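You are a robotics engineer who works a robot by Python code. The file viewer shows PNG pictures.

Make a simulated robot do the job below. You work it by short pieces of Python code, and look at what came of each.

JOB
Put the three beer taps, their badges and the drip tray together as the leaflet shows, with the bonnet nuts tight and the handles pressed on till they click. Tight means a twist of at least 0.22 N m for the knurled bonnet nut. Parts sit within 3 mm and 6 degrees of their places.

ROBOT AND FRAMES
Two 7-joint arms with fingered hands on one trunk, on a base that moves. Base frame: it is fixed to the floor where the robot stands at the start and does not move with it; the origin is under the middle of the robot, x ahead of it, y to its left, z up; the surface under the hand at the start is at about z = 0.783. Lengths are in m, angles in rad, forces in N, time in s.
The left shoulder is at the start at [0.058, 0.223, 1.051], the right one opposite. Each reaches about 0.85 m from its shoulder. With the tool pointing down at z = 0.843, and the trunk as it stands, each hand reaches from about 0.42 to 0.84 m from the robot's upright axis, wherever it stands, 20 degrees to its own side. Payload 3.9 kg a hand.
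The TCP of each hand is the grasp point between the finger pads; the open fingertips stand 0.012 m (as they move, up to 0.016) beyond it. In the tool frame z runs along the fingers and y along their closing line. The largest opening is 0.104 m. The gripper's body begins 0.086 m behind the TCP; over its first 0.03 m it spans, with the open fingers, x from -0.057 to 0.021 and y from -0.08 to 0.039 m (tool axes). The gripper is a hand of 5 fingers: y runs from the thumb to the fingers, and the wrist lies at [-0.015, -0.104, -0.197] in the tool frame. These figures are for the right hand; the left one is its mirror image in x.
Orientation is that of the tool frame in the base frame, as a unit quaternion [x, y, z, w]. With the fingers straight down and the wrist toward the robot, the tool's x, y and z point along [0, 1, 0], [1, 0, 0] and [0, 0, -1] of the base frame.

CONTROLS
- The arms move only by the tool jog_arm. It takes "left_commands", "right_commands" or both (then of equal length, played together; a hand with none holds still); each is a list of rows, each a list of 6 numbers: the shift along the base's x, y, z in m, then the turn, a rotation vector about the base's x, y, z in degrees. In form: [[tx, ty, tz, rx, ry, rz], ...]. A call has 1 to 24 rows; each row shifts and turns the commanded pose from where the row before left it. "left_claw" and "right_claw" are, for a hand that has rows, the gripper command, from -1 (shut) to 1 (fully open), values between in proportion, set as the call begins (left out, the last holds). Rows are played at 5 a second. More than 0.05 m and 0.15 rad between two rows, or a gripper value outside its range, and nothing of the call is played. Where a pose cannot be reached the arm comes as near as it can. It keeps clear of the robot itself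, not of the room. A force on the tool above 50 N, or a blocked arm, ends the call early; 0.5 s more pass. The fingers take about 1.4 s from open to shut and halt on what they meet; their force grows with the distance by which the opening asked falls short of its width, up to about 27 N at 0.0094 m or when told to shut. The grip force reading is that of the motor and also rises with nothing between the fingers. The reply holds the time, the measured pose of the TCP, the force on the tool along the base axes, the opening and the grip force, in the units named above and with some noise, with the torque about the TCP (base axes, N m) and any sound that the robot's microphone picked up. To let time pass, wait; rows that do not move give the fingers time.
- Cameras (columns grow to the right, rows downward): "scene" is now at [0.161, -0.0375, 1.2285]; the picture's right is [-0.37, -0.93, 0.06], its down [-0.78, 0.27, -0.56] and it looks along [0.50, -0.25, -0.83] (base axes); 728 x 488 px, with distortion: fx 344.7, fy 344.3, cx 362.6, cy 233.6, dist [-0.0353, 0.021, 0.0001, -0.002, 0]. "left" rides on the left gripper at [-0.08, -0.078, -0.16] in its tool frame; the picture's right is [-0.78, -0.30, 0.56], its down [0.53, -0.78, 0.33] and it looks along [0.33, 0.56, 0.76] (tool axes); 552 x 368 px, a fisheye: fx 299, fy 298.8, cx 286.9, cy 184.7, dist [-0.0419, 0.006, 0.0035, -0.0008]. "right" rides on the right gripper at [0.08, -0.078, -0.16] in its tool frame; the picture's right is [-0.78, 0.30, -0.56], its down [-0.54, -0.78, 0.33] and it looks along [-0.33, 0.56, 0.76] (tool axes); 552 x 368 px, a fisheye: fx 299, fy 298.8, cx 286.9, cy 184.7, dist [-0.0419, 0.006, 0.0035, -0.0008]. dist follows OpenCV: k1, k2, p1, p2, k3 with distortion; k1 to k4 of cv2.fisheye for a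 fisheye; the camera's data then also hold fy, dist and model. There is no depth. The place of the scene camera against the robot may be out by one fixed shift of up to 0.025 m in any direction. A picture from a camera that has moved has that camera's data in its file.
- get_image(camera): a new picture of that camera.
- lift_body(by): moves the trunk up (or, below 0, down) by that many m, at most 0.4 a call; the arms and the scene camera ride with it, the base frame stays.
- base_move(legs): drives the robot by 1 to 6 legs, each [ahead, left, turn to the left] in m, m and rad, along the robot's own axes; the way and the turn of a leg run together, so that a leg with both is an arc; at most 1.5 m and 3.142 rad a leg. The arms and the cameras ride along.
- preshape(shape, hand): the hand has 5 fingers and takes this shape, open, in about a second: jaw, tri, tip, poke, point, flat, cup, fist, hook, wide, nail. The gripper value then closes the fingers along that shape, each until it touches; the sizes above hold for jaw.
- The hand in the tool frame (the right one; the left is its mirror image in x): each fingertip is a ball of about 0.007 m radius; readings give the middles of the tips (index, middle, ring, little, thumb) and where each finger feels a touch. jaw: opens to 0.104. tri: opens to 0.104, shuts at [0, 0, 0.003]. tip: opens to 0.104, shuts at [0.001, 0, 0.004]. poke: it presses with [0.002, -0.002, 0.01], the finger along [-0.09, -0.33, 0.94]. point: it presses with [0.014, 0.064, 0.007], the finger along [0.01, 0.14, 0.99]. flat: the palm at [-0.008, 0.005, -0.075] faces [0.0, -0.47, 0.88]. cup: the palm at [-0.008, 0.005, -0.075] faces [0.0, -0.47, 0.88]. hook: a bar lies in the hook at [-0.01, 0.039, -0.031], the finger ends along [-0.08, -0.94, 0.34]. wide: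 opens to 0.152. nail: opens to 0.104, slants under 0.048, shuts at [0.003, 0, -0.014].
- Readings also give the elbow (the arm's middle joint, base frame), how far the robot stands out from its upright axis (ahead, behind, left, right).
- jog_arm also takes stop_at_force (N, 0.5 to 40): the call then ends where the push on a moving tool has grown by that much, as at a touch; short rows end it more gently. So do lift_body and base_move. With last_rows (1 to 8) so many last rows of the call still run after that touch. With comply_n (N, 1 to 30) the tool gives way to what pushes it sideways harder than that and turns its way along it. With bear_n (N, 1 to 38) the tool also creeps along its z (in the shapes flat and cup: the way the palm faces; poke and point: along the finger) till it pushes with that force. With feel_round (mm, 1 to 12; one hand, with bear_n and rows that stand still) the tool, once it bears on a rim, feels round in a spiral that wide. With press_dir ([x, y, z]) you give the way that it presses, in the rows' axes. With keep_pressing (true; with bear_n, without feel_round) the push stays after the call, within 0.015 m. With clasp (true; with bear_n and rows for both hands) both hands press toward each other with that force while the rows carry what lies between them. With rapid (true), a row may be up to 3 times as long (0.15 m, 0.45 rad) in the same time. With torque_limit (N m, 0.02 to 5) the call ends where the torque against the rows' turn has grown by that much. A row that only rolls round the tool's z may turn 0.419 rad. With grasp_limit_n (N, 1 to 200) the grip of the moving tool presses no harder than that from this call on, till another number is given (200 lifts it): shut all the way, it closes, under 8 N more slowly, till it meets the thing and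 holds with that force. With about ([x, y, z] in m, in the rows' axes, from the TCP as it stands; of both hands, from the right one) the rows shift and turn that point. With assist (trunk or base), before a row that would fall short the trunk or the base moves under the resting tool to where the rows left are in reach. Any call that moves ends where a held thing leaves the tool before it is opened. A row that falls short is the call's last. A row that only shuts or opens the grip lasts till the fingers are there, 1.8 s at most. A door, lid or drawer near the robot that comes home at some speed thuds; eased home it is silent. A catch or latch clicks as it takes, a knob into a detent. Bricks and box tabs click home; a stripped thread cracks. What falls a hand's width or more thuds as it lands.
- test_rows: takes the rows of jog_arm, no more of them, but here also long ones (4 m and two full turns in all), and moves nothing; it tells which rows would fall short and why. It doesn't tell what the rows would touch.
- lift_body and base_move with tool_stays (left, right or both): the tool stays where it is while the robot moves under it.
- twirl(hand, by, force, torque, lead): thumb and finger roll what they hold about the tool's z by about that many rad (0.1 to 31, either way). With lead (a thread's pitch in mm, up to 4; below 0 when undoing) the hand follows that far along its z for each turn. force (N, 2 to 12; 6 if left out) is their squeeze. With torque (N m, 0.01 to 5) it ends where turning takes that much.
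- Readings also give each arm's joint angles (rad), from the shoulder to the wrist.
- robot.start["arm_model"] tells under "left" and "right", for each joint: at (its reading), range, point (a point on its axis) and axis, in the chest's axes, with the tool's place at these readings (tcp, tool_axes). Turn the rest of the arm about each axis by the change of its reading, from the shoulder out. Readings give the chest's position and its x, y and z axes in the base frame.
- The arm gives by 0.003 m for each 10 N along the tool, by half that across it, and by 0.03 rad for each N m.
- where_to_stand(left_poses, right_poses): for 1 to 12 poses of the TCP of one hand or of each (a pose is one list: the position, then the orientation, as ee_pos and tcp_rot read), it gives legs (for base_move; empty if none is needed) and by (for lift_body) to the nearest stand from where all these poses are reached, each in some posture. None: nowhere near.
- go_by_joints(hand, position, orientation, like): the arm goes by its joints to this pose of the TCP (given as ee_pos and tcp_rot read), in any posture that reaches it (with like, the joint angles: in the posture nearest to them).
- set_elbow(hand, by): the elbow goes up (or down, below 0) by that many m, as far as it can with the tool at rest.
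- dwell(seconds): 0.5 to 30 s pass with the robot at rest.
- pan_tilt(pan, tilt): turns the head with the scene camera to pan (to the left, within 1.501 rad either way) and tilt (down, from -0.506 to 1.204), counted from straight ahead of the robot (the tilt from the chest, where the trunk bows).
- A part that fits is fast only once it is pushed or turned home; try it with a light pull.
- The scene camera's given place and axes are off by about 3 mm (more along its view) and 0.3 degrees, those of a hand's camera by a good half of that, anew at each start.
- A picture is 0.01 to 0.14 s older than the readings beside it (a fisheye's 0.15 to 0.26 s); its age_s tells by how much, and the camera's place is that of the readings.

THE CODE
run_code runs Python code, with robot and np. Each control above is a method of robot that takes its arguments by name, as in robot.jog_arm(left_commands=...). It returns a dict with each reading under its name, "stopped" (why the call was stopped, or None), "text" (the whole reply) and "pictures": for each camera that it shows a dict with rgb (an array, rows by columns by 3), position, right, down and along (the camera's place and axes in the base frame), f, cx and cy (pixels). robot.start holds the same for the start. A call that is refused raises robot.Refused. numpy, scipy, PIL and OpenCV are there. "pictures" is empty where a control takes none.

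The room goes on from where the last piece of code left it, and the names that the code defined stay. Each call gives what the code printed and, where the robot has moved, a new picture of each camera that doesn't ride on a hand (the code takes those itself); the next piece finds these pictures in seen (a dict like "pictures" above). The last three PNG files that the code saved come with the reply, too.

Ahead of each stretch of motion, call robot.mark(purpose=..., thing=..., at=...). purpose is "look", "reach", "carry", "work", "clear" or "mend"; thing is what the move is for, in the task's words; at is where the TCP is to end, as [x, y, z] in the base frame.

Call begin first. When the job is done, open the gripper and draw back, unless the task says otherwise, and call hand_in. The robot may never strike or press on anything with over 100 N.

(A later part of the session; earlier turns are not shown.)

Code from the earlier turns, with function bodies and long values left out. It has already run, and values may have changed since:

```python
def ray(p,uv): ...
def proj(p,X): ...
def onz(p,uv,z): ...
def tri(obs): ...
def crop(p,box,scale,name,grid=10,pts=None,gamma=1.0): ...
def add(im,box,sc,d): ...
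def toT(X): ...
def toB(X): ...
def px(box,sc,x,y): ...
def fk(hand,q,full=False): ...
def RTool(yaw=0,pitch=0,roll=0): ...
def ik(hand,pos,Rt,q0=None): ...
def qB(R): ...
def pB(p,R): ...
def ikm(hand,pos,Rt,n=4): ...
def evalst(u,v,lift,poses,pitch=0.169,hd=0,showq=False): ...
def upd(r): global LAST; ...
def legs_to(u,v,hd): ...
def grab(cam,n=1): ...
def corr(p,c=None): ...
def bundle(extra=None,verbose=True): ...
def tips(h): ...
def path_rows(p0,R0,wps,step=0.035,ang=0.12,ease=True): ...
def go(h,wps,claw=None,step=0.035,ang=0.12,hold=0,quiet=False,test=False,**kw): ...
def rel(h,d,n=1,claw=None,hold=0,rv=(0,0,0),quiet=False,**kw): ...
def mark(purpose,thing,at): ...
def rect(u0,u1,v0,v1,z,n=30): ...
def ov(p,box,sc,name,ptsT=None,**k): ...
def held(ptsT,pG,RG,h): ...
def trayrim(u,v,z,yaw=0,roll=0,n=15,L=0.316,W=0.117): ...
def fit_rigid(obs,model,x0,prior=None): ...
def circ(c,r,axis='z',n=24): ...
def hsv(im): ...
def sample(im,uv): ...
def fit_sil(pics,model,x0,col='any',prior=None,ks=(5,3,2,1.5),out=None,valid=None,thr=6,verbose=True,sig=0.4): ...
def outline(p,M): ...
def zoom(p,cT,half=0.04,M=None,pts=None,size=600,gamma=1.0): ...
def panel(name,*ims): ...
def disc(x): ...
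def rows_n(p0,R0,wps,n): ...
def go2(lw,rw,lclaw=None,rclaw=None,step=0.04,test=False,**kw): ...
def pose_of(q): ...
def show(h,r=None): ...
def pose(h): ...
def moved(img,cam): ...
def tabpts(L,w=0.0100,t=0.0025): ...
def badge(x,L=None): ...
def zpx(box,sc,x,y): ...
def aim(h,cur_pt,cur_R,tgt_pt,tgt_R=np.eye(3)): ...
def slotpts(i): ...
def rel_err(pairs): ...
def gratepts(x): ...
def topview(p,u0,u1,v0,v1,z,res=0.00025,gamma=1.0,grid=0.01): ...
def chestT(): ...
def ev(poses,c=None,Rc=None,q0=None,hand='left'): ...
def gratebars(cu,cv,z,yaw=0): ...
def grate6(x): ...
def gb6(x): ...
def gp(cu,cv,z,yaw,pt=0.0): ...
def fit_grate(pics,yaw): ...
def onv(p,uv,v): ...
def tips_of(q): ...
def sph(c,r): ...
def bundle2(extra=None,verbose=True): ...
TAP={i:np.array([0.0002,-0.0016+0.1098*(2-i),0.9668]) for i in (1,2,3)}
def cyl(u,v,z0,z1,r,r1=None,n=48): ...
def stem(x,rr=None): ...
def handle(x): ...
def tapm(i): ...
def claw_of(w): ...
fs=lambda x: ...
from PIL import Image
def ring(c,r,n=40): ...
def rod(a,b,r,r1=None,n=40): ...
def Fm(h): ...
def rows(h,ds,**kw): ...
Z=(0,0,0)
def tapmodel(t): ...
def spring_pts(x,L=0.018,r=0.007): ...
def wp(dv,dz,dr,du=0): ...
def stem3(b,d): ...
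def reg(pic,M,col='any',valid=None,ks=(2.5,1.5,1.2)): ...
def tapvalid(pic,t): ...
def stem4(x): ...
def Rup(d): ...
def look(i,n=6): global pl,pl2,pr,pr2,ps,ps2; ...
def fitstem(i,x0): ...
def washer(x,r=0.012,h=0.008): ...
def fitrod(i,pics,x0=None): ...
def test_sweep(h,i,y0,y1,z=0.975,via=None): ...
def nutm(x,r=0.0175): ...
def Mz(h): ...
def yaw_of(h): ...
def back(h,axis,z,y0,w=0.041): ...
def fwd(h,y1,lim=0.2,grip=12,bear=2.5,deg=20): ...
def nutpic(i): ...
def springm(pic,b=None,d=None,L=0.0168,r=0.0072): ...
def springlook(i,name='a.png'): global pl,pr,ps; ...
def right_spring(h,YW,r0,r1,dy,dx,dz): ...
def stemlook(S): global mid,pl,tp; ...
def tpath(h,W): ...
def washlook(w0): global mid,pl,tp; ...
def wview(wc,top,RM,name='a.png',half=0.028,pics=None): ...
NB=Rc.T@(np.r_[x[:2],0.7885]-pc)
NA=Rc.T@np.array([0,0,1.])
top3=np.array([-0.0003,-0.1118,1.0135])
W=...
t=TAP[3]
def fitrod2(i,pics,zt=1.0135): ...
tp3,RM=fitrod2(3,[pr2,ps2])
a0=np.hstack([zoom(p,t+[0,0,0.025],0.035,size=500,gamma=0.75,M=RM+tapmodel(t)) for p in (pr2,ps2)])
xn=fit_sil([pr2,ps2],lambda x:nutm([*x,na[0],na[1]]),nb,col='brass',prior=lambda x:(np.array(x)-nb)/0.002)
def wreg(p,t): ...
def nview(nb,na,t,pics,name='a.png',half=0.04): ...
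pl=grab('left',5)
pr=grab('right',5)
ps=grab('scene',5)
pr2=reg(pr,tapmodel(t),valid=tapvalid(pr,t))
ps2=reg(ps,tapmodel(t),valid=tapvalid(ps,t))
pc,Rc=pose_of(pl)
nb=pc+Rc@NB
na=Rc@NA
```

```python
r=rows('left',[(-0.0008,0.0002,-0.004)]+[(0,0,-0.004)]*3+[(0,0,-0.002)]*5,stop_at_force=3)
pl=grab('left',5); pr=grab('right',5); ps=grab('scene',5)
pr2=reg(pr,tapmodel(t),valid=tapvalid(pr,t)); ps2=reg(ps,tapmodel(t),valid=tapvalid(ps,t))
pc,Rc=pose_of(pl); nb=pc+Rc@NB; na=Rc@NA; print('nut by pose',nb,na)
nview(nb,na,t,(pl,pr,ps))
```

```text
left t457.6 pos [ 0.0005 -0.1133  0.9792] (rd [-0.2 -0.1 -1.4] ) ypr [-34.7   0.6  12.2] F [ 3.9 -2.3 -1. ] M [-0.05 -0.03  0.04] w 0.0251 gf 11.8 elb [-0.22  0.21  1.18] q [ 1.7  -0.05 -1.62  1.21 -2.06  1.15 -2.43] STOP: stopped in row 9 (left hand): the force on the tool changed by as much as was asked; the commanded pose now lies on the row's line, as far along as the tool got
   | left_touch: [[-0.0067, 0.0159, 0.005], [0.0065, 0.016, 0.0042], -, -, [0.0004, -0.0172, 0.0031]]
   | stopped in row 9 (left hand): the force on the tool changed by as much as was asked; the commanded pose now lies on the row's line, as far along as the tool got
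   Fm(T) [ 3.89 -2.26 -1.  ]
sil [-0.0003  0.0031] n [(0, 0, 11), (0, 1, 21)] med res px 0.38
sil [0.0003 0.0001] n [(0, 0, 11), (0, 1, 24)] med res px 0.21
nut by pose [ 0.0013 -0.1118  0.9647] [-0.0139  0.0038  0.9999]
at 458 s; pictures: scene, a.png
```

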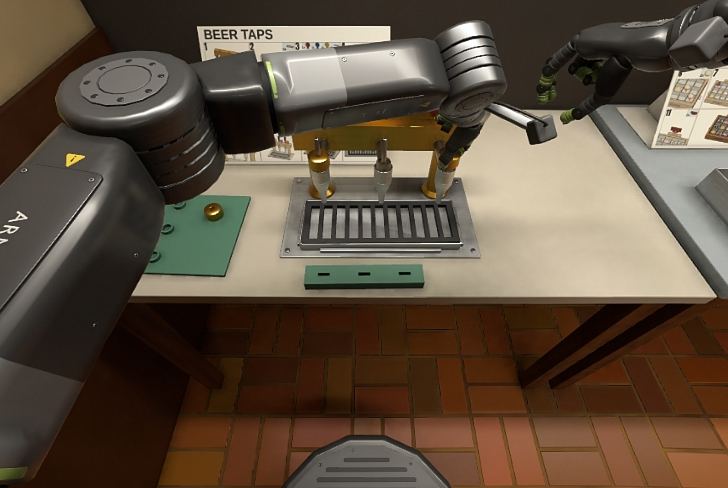

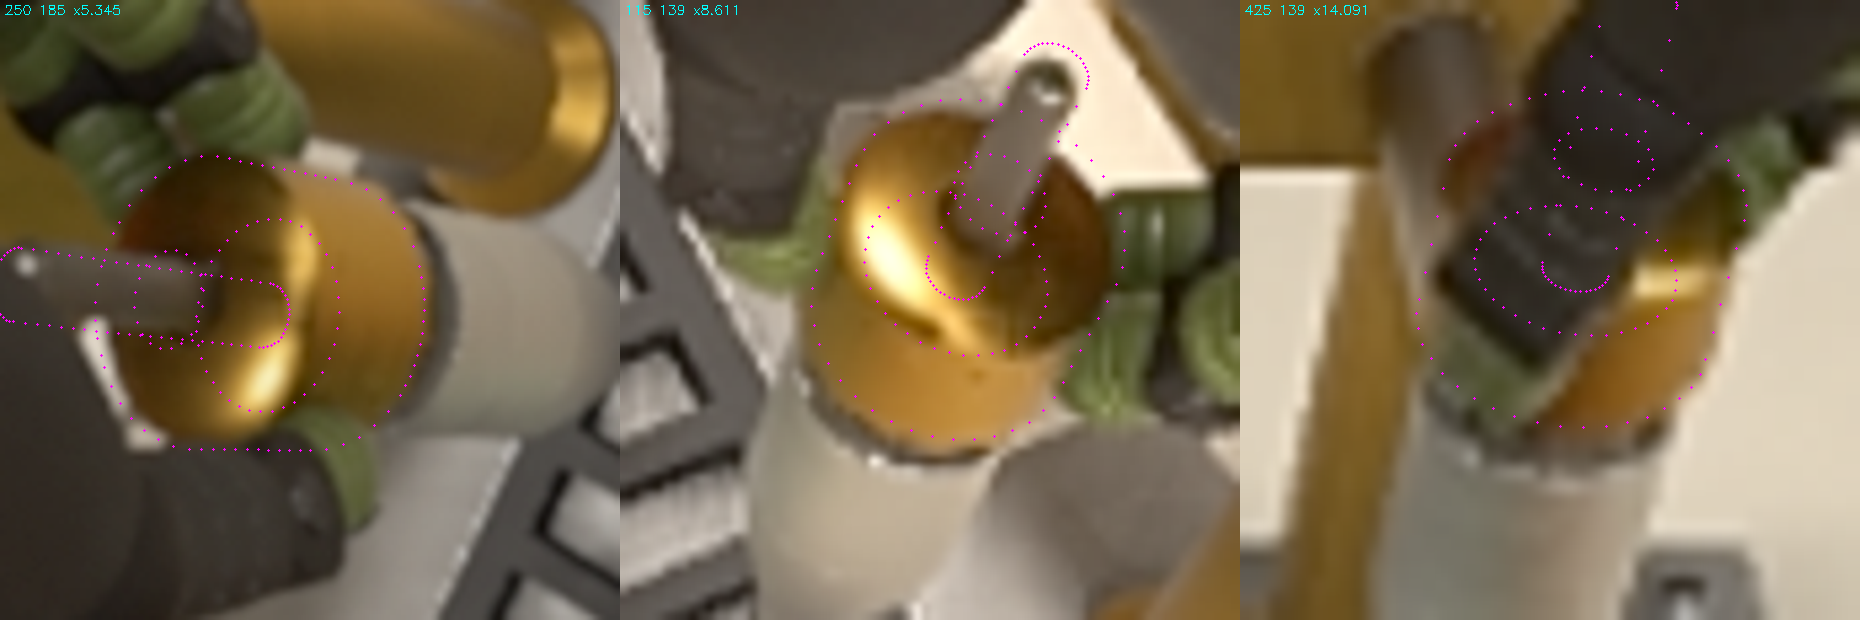

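```python
mark('clear','bonnet nut',[0,-0.11,1.05])
r=rows('left',[Z,Z,Z,(0,-0.001,0.015),(0,-0.001,0.03),(-0.005,0.005,0.03)],claw=claw_of(0.048))
wA=np.array([0.0274,0.4904]); Rwa=RTool(5,0,14)
PCN=np.array([-0.002,-0.0012,-0.015])
Pw=np.r_[wA,0.7885+0.016]-Rwa@PCN; print(Pw)
Ph=Pw+[-0.003,-0.02,0.085]
W=[(np.array([-0.035,-0.03,1.065]),RTool(-28,0,12)),(np.array([-0.04,0.13,1.06]),RTool(-14,0,12)),(np.array([-0.02,0.33,0.98]),RTool(0,0,13)),(Ph+[0,-0.025,0.025],Rwa),(Ph,Rwa)]
tpath('left',W+[(Pw,Rwa),(Pw-[0,0,0.01],Rwa)])
test_sweep('right',3,40,-130)
Image.fromarray(nutpic(3)).save('a.png')
```

```text
left t460.2 pos [-0.0045 -0.1103  1.0543] (rd [-0.3  0.6  0.2] ) ypr [-34.8   0.4  12.3] F [ 0.6 -0.2 -0.2] M [ 0.04 -0.04 -0.01] w 0.049 gf 0.0 elb [-0.23  0.21  1.22] q [ 1.82 -0.05 -1.54  1.19 -1.95  1.25 -2.5 ] 
   Fm(T) [ 0.62 -0.17 -0.2 ]
[0.0281 0.4961 0.7904]
every row is in reach
left fingertips at the last pose, as now bent (base frame): [[0.662, 0.119, 0.774], [0.669, 0.135, 0.778], [0.632, 0.149, 0.839], [0.634, 0.157, 0.849], [0.605, 0.146, 0.777]]
right 3 row 3 = yaw 40 step -10 -> right hand would fall short: row 5, 6, 7, 8, 9, 10, 11, 12, 13, 14, 15, 16, 17, 18, 19, 20 (row 5: the arm would meet the other arm; short by 0.0 m and 0.052 rad; no clear posture reaches the last pose from here; it does with the base 0.071 m ahead and 0.071 to the left and the trunk moved by -0.15; with assist the robot looks for a place from which the rows are in reach)
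right fingertips at the last pose, as now bent (base frame): [[0.36, -0.43, 0.971], [0.352, -0.415, 0.971], [0.369, -0.388, 1.031], [0.364, -0.376, 1.037], [0.393, -0.403, 0.972]]
at 460 s; pictures: scene, a.png
```

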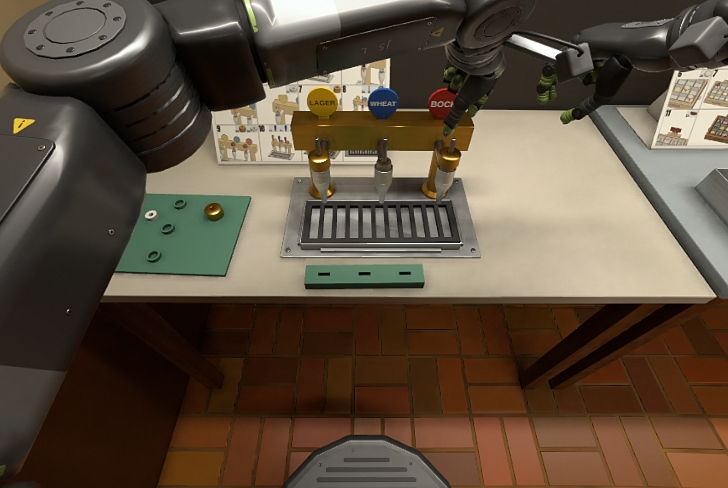

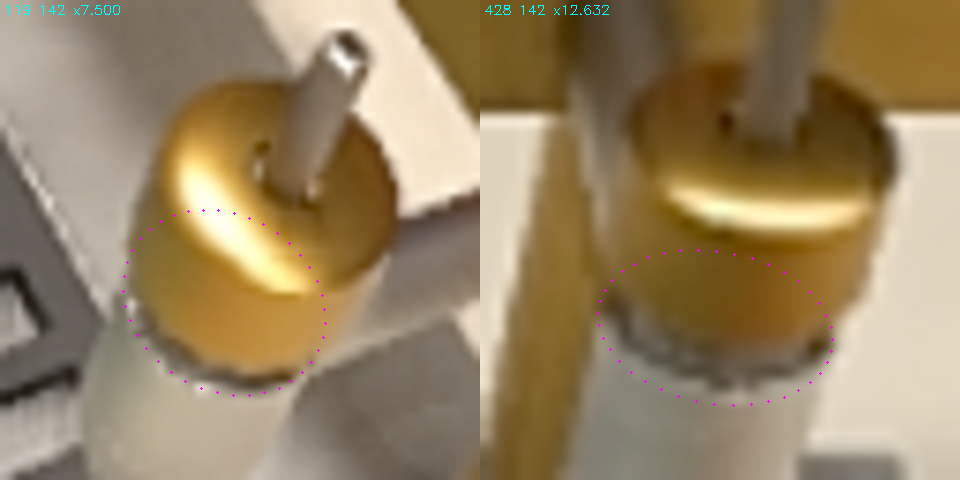

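```python
Rwa=RTool(4,0,18)
Pw=np.r_[wA,0.7885+0.016]-Rwa@PCN; print(Pw)
Ph=Pw+[-0.003,-0.028,0.075]
W=[(np.array([-0.035,-0.03,1.065]),RTool(-28,0,12)),(np.array([-0.04,0.13,1.06]),RTool(-14,0,13)),(np.array([-0.02,0.33,0.98]),RTool(-2,0,16)),(Ph+[0,-0.025,0.025],Rwa),(Ph,Rwa)]
tpath('left',W+[(Pw,Rwa),(Pw-[0,0,0.01],Rwa)])
mark('reach','white washer',Pw-[0,0,0.009])
r=go('left',W,step=0.04)
upd(robot.preshape(shape='nail',hand='left')); show('left')
pl=grab('left',5); ps=grab('scene',5)
x=fit_sil([pl],lambda x:[cyl(x[0],x[1],0.7885,0.7966,0.012)],wA,col='notmat',out='mat')
cs=np.r_[x[:2],0.80]
panel('a.png',zoom(pl,cs+[0,0.02,0.02],0.09,size=700,gamma=0.75,M=[cyl(x[0],x[1],0.7885,0.7966,0.012)]),zoom(ps,cs+[0,0.01,0.04],0.1,size=700,gamma=0.7))
```

```text
[0.0281 0.497  0.7909]
every row is in reach
left fingertips at the last pose, as now bent (base frame): [[0.663, 0.12, 0.774], [0.669, 0.136, 0.779], [0.631, 0.146, 0.84], [0.633, 0.154, 0.85], [0.606, 0.148, 0.777]]
left t464.9 pos [0.0242 0.4708 0.8673] (rd [-0.6 -0.7 -1.2] ) ypr [ 4.3 -0.  17.7] F [-0.3  0.1 -0.1] M [-0.03 -0.02  0.  ] w 0.049 gf 0.2 elb [-0.35  0.51  1.13] q [ 1.52  1.01 -1.73  1.4  -2.24  0.92 -2.48] 
left t465.8 pos [0.0242 0.4705 0.8673] (rd [-0.6 -0.6 -1.2] ) ypr [ 4.3 -0.  17.7] F [-0.3 -0.5  0.2] M [0.01 0.   0.  ] w 0.0921 gf 0.1 elb [-0.35  0.51  1.13] q [ 1.52  1.01 -1.73  1.4  -2.24  0.92 -2.48] 
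sil [0.0282 0.493 ] n [(0, 0, 76)] med res px 0.16
at 466 s; pictures: scene, a.png
```

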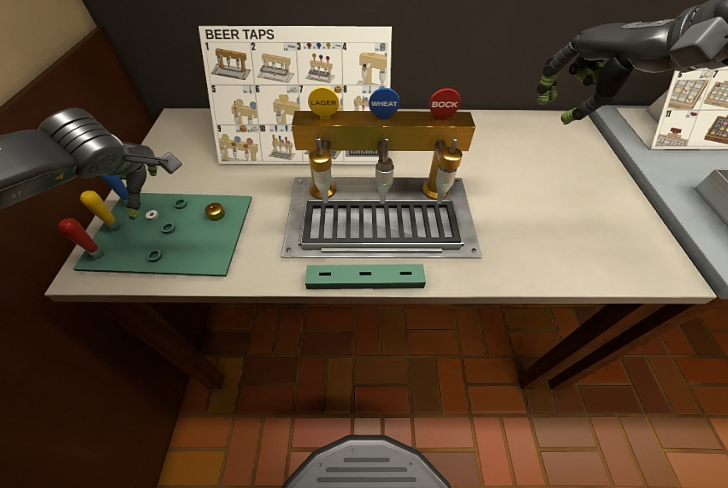

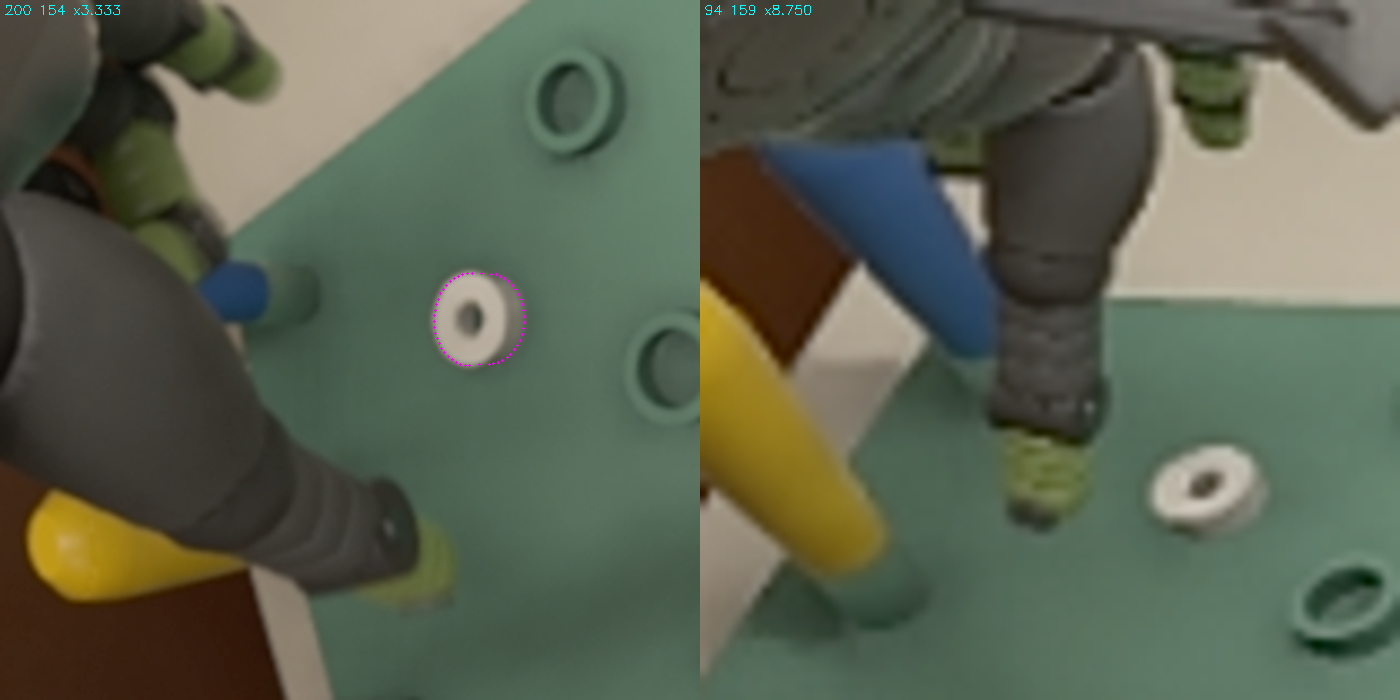

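```python
w0=np.array([0.028,0.4915])
Pw=np.r_[w0,0.7885+0.016]-Rwa@PCN
r=go('left',[(Pw+[-0.001,-0.016,0.045],Rwa)],claw=claw_of(0.034),step=0.012)
r=go('left',[(Pw+[0,-0.005,0.012],Rwa),(Pw,Rwa)],step=0.007,hold=2,stop_at_force=2)
xw=washlook(w0)
```

```text
left t469.4 pos [0.0284 0.4813 0.8339] (rd [-0.3  0.3 -0.6] ) ypr [ 3.7 -0.2 18.2] F [ 0.7 -0.1  0.9] M [ 0.   -0.01 -0.03] w 0.0395 gf 5.3 elb [-0.35  0.51  1.12] q [ 1.46  0.99 -1.74  1.33 -2.26  0.84 -2.48] 
left t471.9 pos [0.0285 0.4972 0.7908] (rd [-0.7  0.3 -0.3] ) ypr [ 4.2  0.3 18. ] F [-0.2 -0.1 -0.7] M [-0.    0.01  0.02] w 0.035 gf 0.0 elb [-0.34  0.5   1.1 ] q [ 1.37  0.96 -1.75  1.22 -2.3   0.74 -2.45] 
   | left_mean force: [0.28, -0.32, 0.07]
[0.0292 0.4969 0.7911] [[0.0531 0.492  0.8046]
 [0.0045 0.4895 0.8045]] [0.0288 0.4908 0.8045]
sil [0.0281 0.4898 0.0119] n [(0, 0, 92)] med res px 0.16
washer - mid [-0.0006 -0.001 ]
at 472 s; pictures: scene, a.png
```

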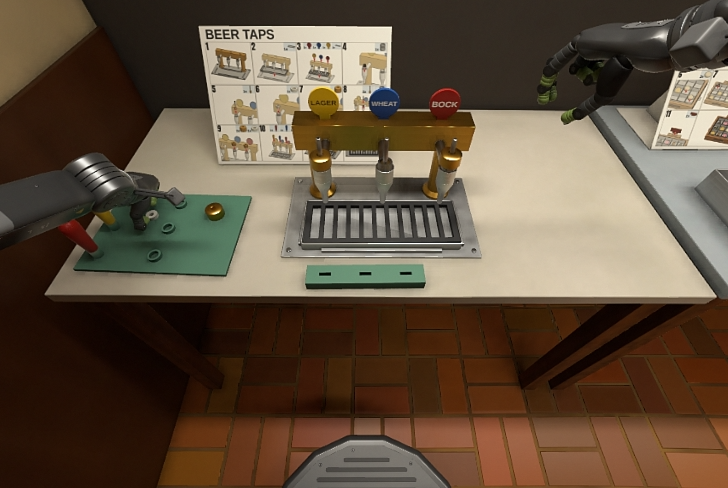

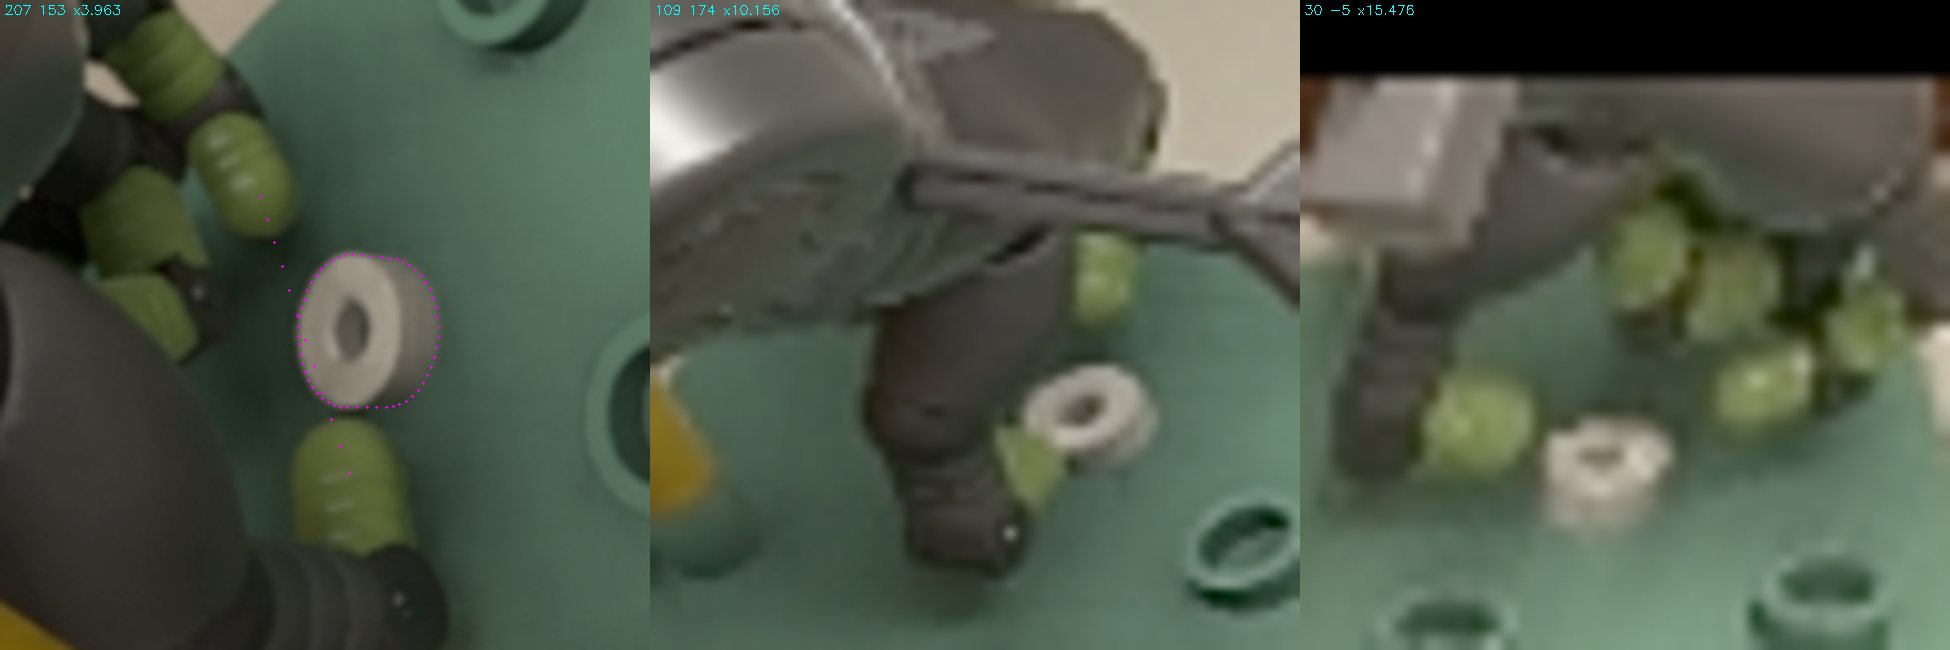

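```python
r=rows('left',[(-0.0005,-0.0006,-0.004),Z,Z,Z],bear_n=3,press_dir=[0,0,-1])
xw=washlook(xw[:2])
```

```text
left t473.2 pos [0.0283 0.4978 0.7835] (rd [ 0.4 -0.  -0.2] ) ypr [ 4.3  0.3 18.1] F [0.4 0.4 2.3] M [-0.03 -0.04  0.03] w 0.0347 gf 0.0 elb [-0.35  0.5   1.1 ] q [ 1.36  0.95 -1.75  1.21 -2.31  0.72 -2.44] 
   | left_mean force: [0.07, 0.08, 0.77]
   | left_touch: [[-0.0052, 0.0203, -0.0065], -, -, -, -]
   Fm(T) [0.03 0.1  0.77]
[0.0279 0.4978 0.7837] [[0.0517 0.4929 0.7972]
 [0.0032 0.4904 0.7971]] [0.0275 0.4916 0.7971]
sil [0.0269 0.4909 0.0119] n [(0, 0, 99)] med res px 0.16
washer - mid [-0.0006 -0.0008]
at 473 s; pictures: scene, a.png
```

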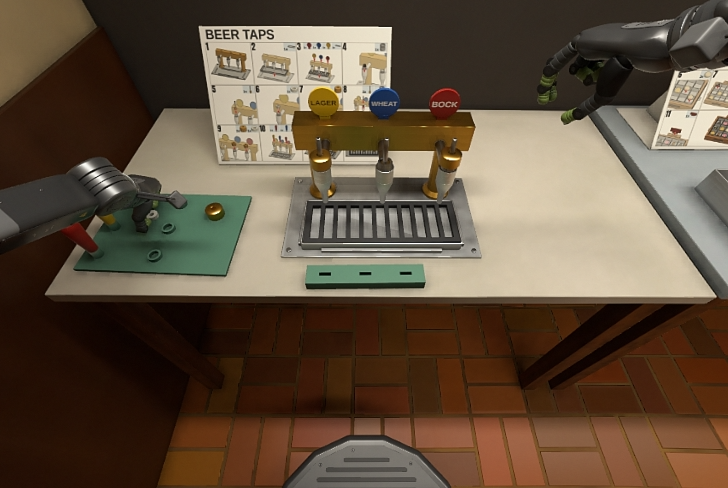

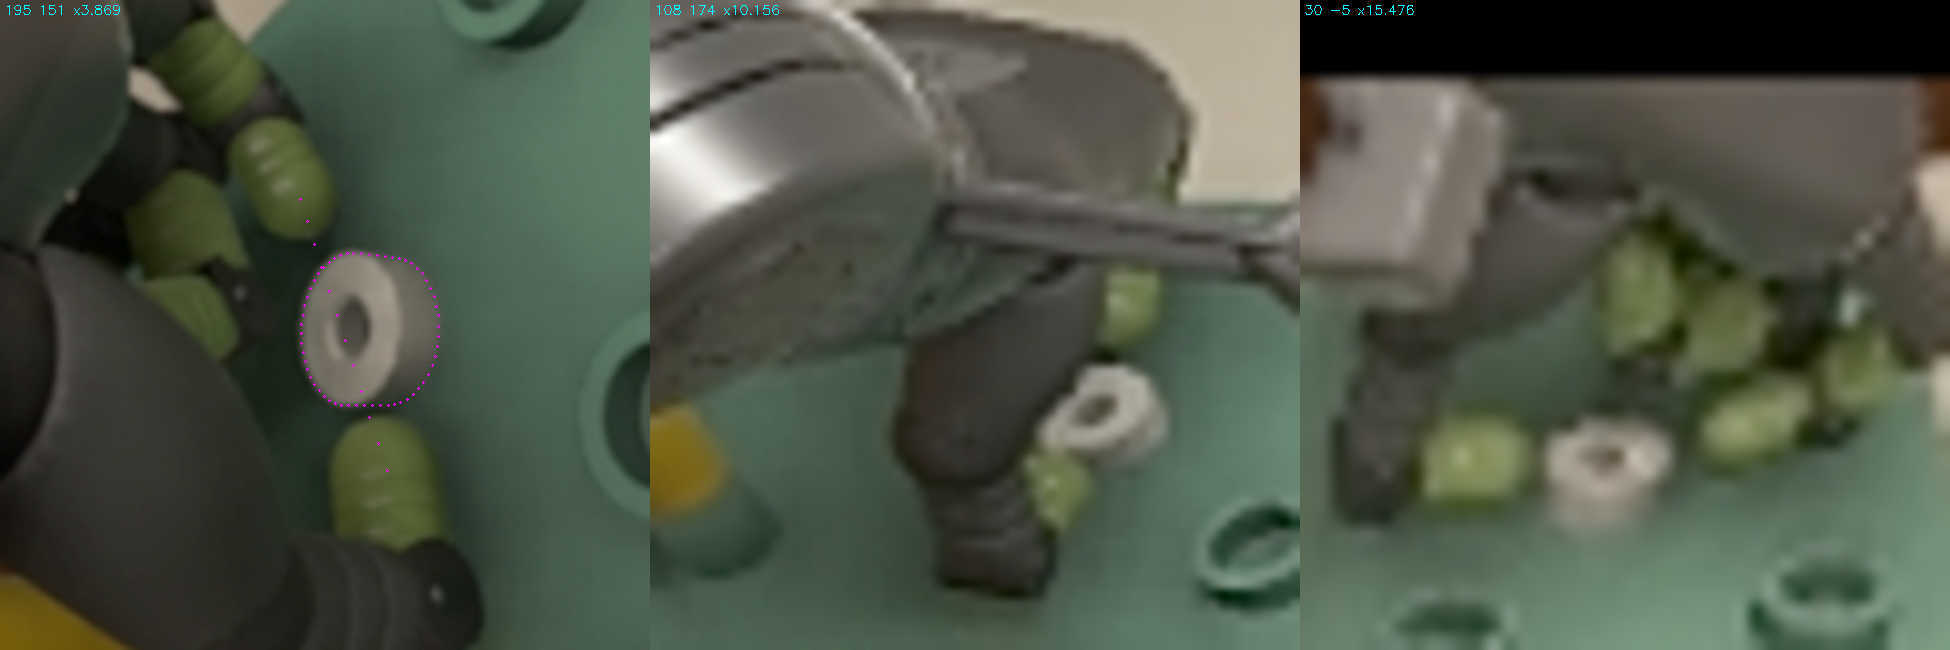

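```python
r=rows('left',[(0,-0.0004,0)]+[Z]*6,claw=-1,grasp_limit_n=6,bear_n=3,press_dir=[0,0,-1])
mark('carry','white washer',[0,-0.0016,0.99])
r=rows('left',[(0,0,0.005),(0,-0.002,0.008),(0,-0.003,0.008),Z,Z])
pl=grab('left',5); ps=grab('scene',3); pr=grab('right',3)
pc,Rc=pose_of(pl); tp=tips_of(pl); mid=(tp[0]+tp[4])/2; print(mid)
wc=mid+[0.0005,0,0]
panel('a.png',*[zoom(p,wc,0.04,size=620,gamma=0.8,M=washer([*wc,0,0])) for p in (pl,ps,pr)])
```

```text
left t475.2 pos [0.0286 0.4975 0.7838] (rd [ 0.4  0.  -0.2] ) ypr [ 4.3  0.3 18. ] F [0.5 0.8 3.2] M [-0.04 -0.03  0.02] w 0.0183 gf 6.2 elb [-0.35  0.5   1.1 ] q [ 1.36  0.94 -1.75  1.2  -2.31  0.72 -2.44] 
   | left_mean force: [0.31, 0.16, 3.08]
   | left_touch: [[-0.0041, 0.011, -0.0112], -, -, -, [-0.0029, -0.0126, -0.0141]]
   Fm(T) [0.22 0.27 3.08]
left t476.4 pos [0.0285 0.4918 0.8043] (rd [-0.6  0.3 -0.6] ) ypr [ 4.2  0.3 18.2] F [ 0.6  0.  -0.1] M [ 0.03 -0.01  0.02] w 0.0182 gf 2.6 elb [-0.35  0.5   1.11] q [ 1.4   0.96 -1.74  1.26 -2.3   0.77 -2.45] 
   | left_mean force: [-0.29, -0.41, 0.31]
   | left_touch: [[-0.003, 0.0109, -0.0134], -, -, -, [-0.0029, -0.0118, -0.0135]]
   Fm(T) [-0.11 -0.49  0.31]
[0.0283 0.4844 0.8176]
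at 476 s; pictures: scene, a.png
```

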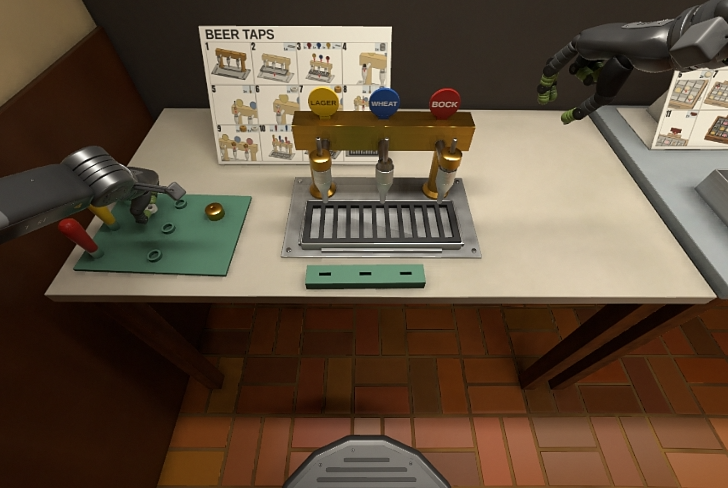

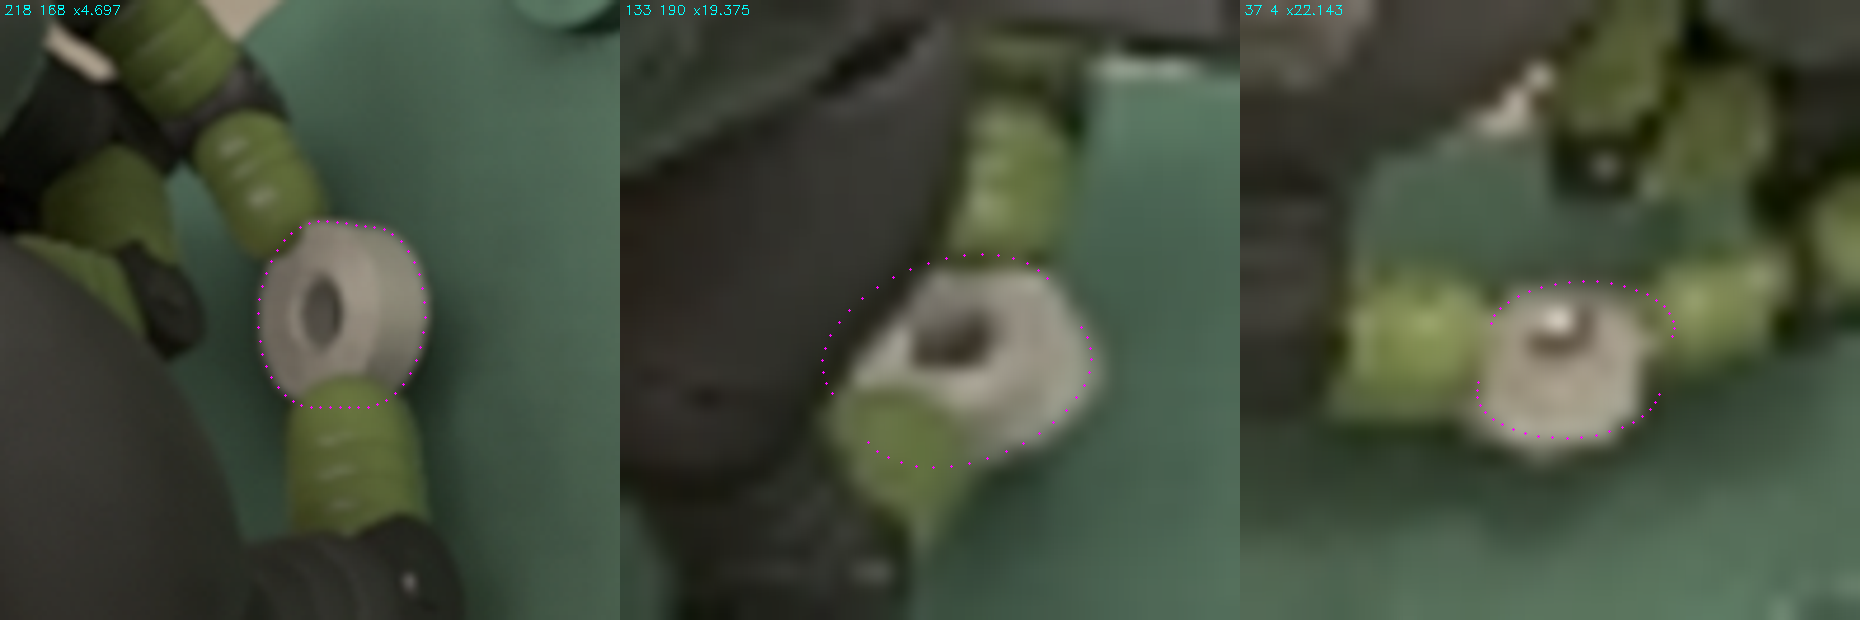

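```python
WT=Rc.T@(wc-pc); print(WT)
t=TAP[2]; pr=grab('right',6); ps=grab('scene',6)
pr2=reg(pr,tapmodel(t),valid=tapvalid(pr,t)); ps2=reg(ps,tapmodel(t),valid=tapvalid(ps,t))
tp2,RM=fitrod2(2,[pr2,ps2]); print(tp2)
top2=np.array([0.0,-0.0013,1.0135])
Rw=RTool(-28,0,18); P=top2+[0,0,0.015]-Rw@WT
W=[(np.array([0.02,0.45,0.88]),RTool(2,0,18)),(np.array([-0.03,0.29,1.03]),RTool(-10,0,18)),(np.array([-0.035,0.12,1.05]),RTool(-22,0,18)),(P+[-0.006,0.02,0.025],Rw),(P,Rw)]
tpath('left',W+[(P-[0,0,0.03],Rw)])
r=go('left',W,step=0.035,hold=2)
look(2)
pc,Rc=pose_of(pl); wc=pc+Rc@WT; print('washer by pose',wc)
RM=[rod(t+[0,0,0.002],top2,0.004)]
pts=np.vstack([ring(wc,0.012),ring(wc,0.0043)[::2],ring(t,0.012)])
panel('a.png',*[zoom(p,top2-[0,0,0.012],0.04,size=640,gamma=0.75,M=RM,pts=pts) for p in (pl,pr,ps)])
```

```text
[-0.0028 -0.0008 -0.0143]
sil [0.     0.0014] n [(0, 0, 22), (0, 1, 24)] med res px 0.27
sil [ 0.0001 -0.0006] n [(0, 0, 17), (0, 1, 25)] med res px 0.17
sil [ 0.0015  0.0013  0.0004 -0.0003  1.0108] n [(0, 0, 37), (1, 0, 20)] med res px 0.20
[ 0.0004 -0.0003  1.0108]
every row is in reach
left fingertips at the last pose, as now bent (base frame): [[0.426, -0.325, 0.996], [0.413, -0.311, 1.038], [0.422, -0.301, 1.051], [0.428, -0.294, 1.059], [0.404, -0.299, 0.998]]
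left t481.3 pos [0.0031 0.0048 1.015 ] (rd [-0.8 -0.3 -1. ] ) ypr [-28.1  -0.   17.7] F [ 0.  -0.1  0.1] M [ 0.02 -0.01 -0.01] w 0.0189 gf 3.6 elb [-0.22  0.3   1.2 ] q [ 1.76  0.22 -1.6   1.48 -2.1   1.31 -2.39] 
   | left_mean force: [0.15, -0.19, -0.23]
   | left_touch: [[-0.0033, 0.0106, -0.0127], -, -, -, [-0.0031, -0.0118, -0.0138]]
sil [-0.001   0.0003] n [(0, 0, 18), (0, 1, 25)] med res px 0.23
sil [ 0.0005 -0.0001] n [(0, 0, 17), (0, 1, 24)] med res px 0.22
sil [-0.0001 -0.0015] n [(0, 0, 29), (0, 1, 34)] med res px 0.21
washer by pose [-0.0001 -0.0007  1.0288]
at 481 s; pictures: scene, a.png
```

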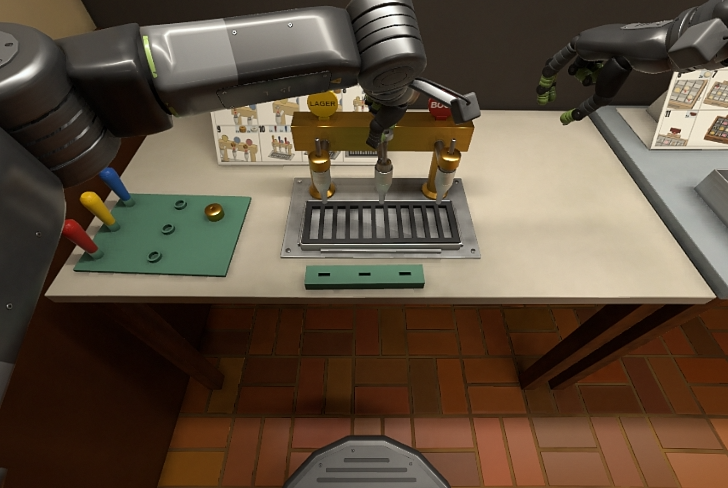

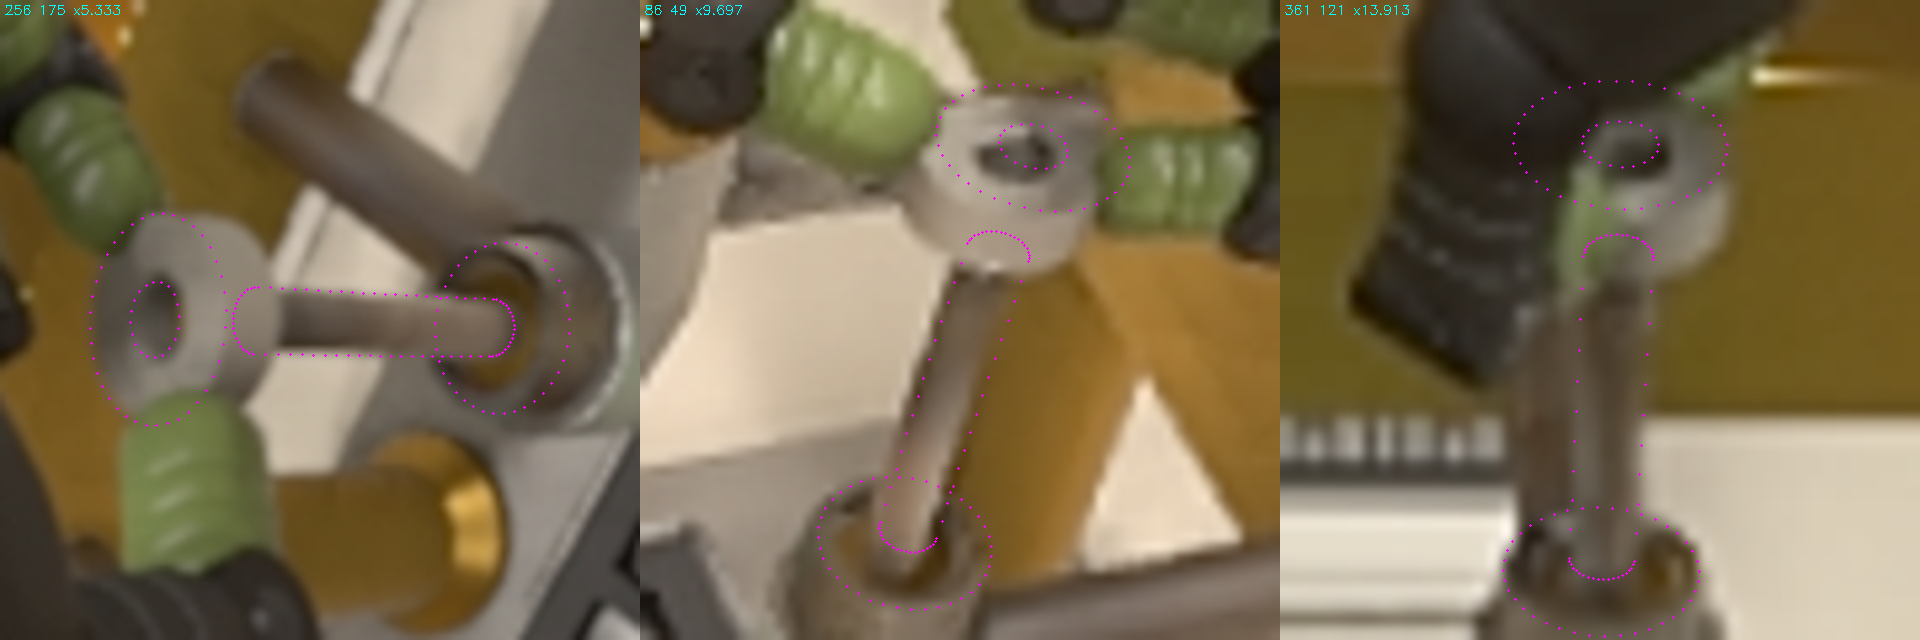

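```python
r=rows('left',[(0.0016,-0.0003,-0.003)]+[(0,0,-0.003)]*6,stop_at_force=1.8)
pl=grab('left',4); pr=grab('right',4); ps=grab('scene',4)
panel('a.png',*[zoom(p,top2-[0,0,0.008],0.035,size=620,gamma=0.75) for p in (pl,pr,ps)])
```

```text
left t483.1 pos [0.0057 0.0036 0.9937] (rd [-1.2  0.7 -0.4] ) ypr [-28.1   0.   17.8] F [-0.2  0.2  0.6] M [-0.01 -0.02  0.01] w 0.0189 gf 3.1 elb [-0.22  0.3   1.19] q [ 1.73  0.22 -1.62  1.48 -2.13  1.29 -2.38] 
   | left_touch: [[-0.0028, 0.011, -0.0128], -, -, -, [-0.0035, -0.0124, -0.0141]]
   Fm(T) [-0.21  0.24  0.6 ]
at 483 s; pictures: scene, a.png
```

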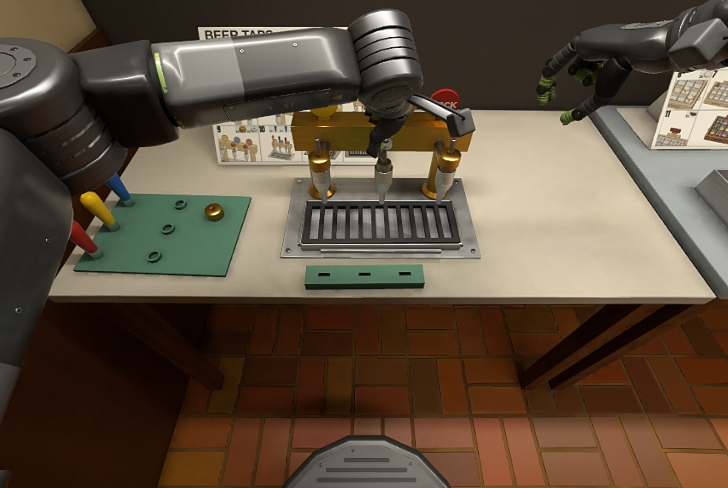

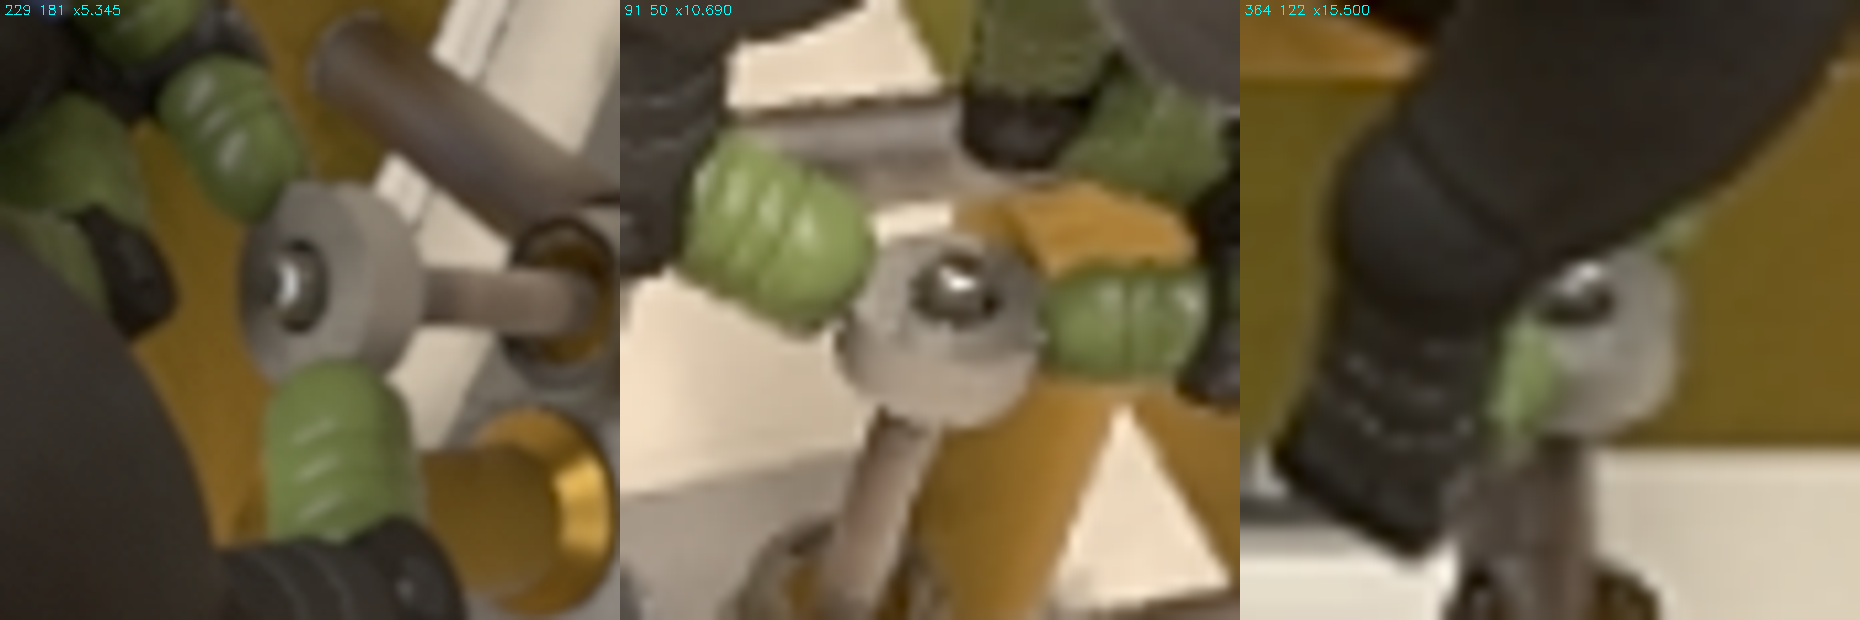

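```python
r=rows('left',[(-0.0003,0,-0.003)]*3,stop_at_force=1.8)
pr=grab('right',4); a0=zoom(pr,top2-[0,0,0.015],0.04,size=560,gamma=0.75)
mark('clear','white washer',[0.0,0.0,1.035])
r=rows('left',[Z,Z,Z,Z,(0,0,0.012),(0,0,0.02),(-0.003,0.006,0.02)],claw=claw_of(0.04))
pl=grab('left',4); pr=grab('right',4); ps=grab('scene',4)
panel('a.png',a0,*[zoom(p,top2-[0,0,0.025],0.04,size=560,gamma=0.75) for p in (pr,ps)])
```

```text
left t484.1 pos [0.0045 0.0044 0.9853] (rd [-0.1 -0.1 -0.7] ) ypr [-28.2  -0.   17.9] F [ 0.3 -0.4  0.2] M [ 0.01 -0.01 -0.01] w 0.0189 gf 3.0 elb [-0.22  0.3   1.19] q [ 1.71  0.22 -1.63  1.49 -2.15  1.28 -2.36] 
   | left_touch: [[-0.0023, 0.0107, -0.0131], -, -, -, [-0.004, -0.0115, -0.0141]]
   Fm(T) [ 0.29 -0.42  0.2 ]
left t486.9 pos [-0.0001  0.0101  1.0385] (rd [-0.7  0.3 -0.2] ) ypr [-28.1  -0.   17.8] F [-0.7  0.6  0.5] M [ 0.02 -0.06  0.01] w 0.0394 gf 0.1 elb [-0.23  0.3   1.22] q [ 1.8   0.24 -1.58  1.5  -2.06  1.34 -2.41] 
   Fm(T) [-0.68  0.58  0.5 ]
at 487 s; pictures: scene, a.png
```

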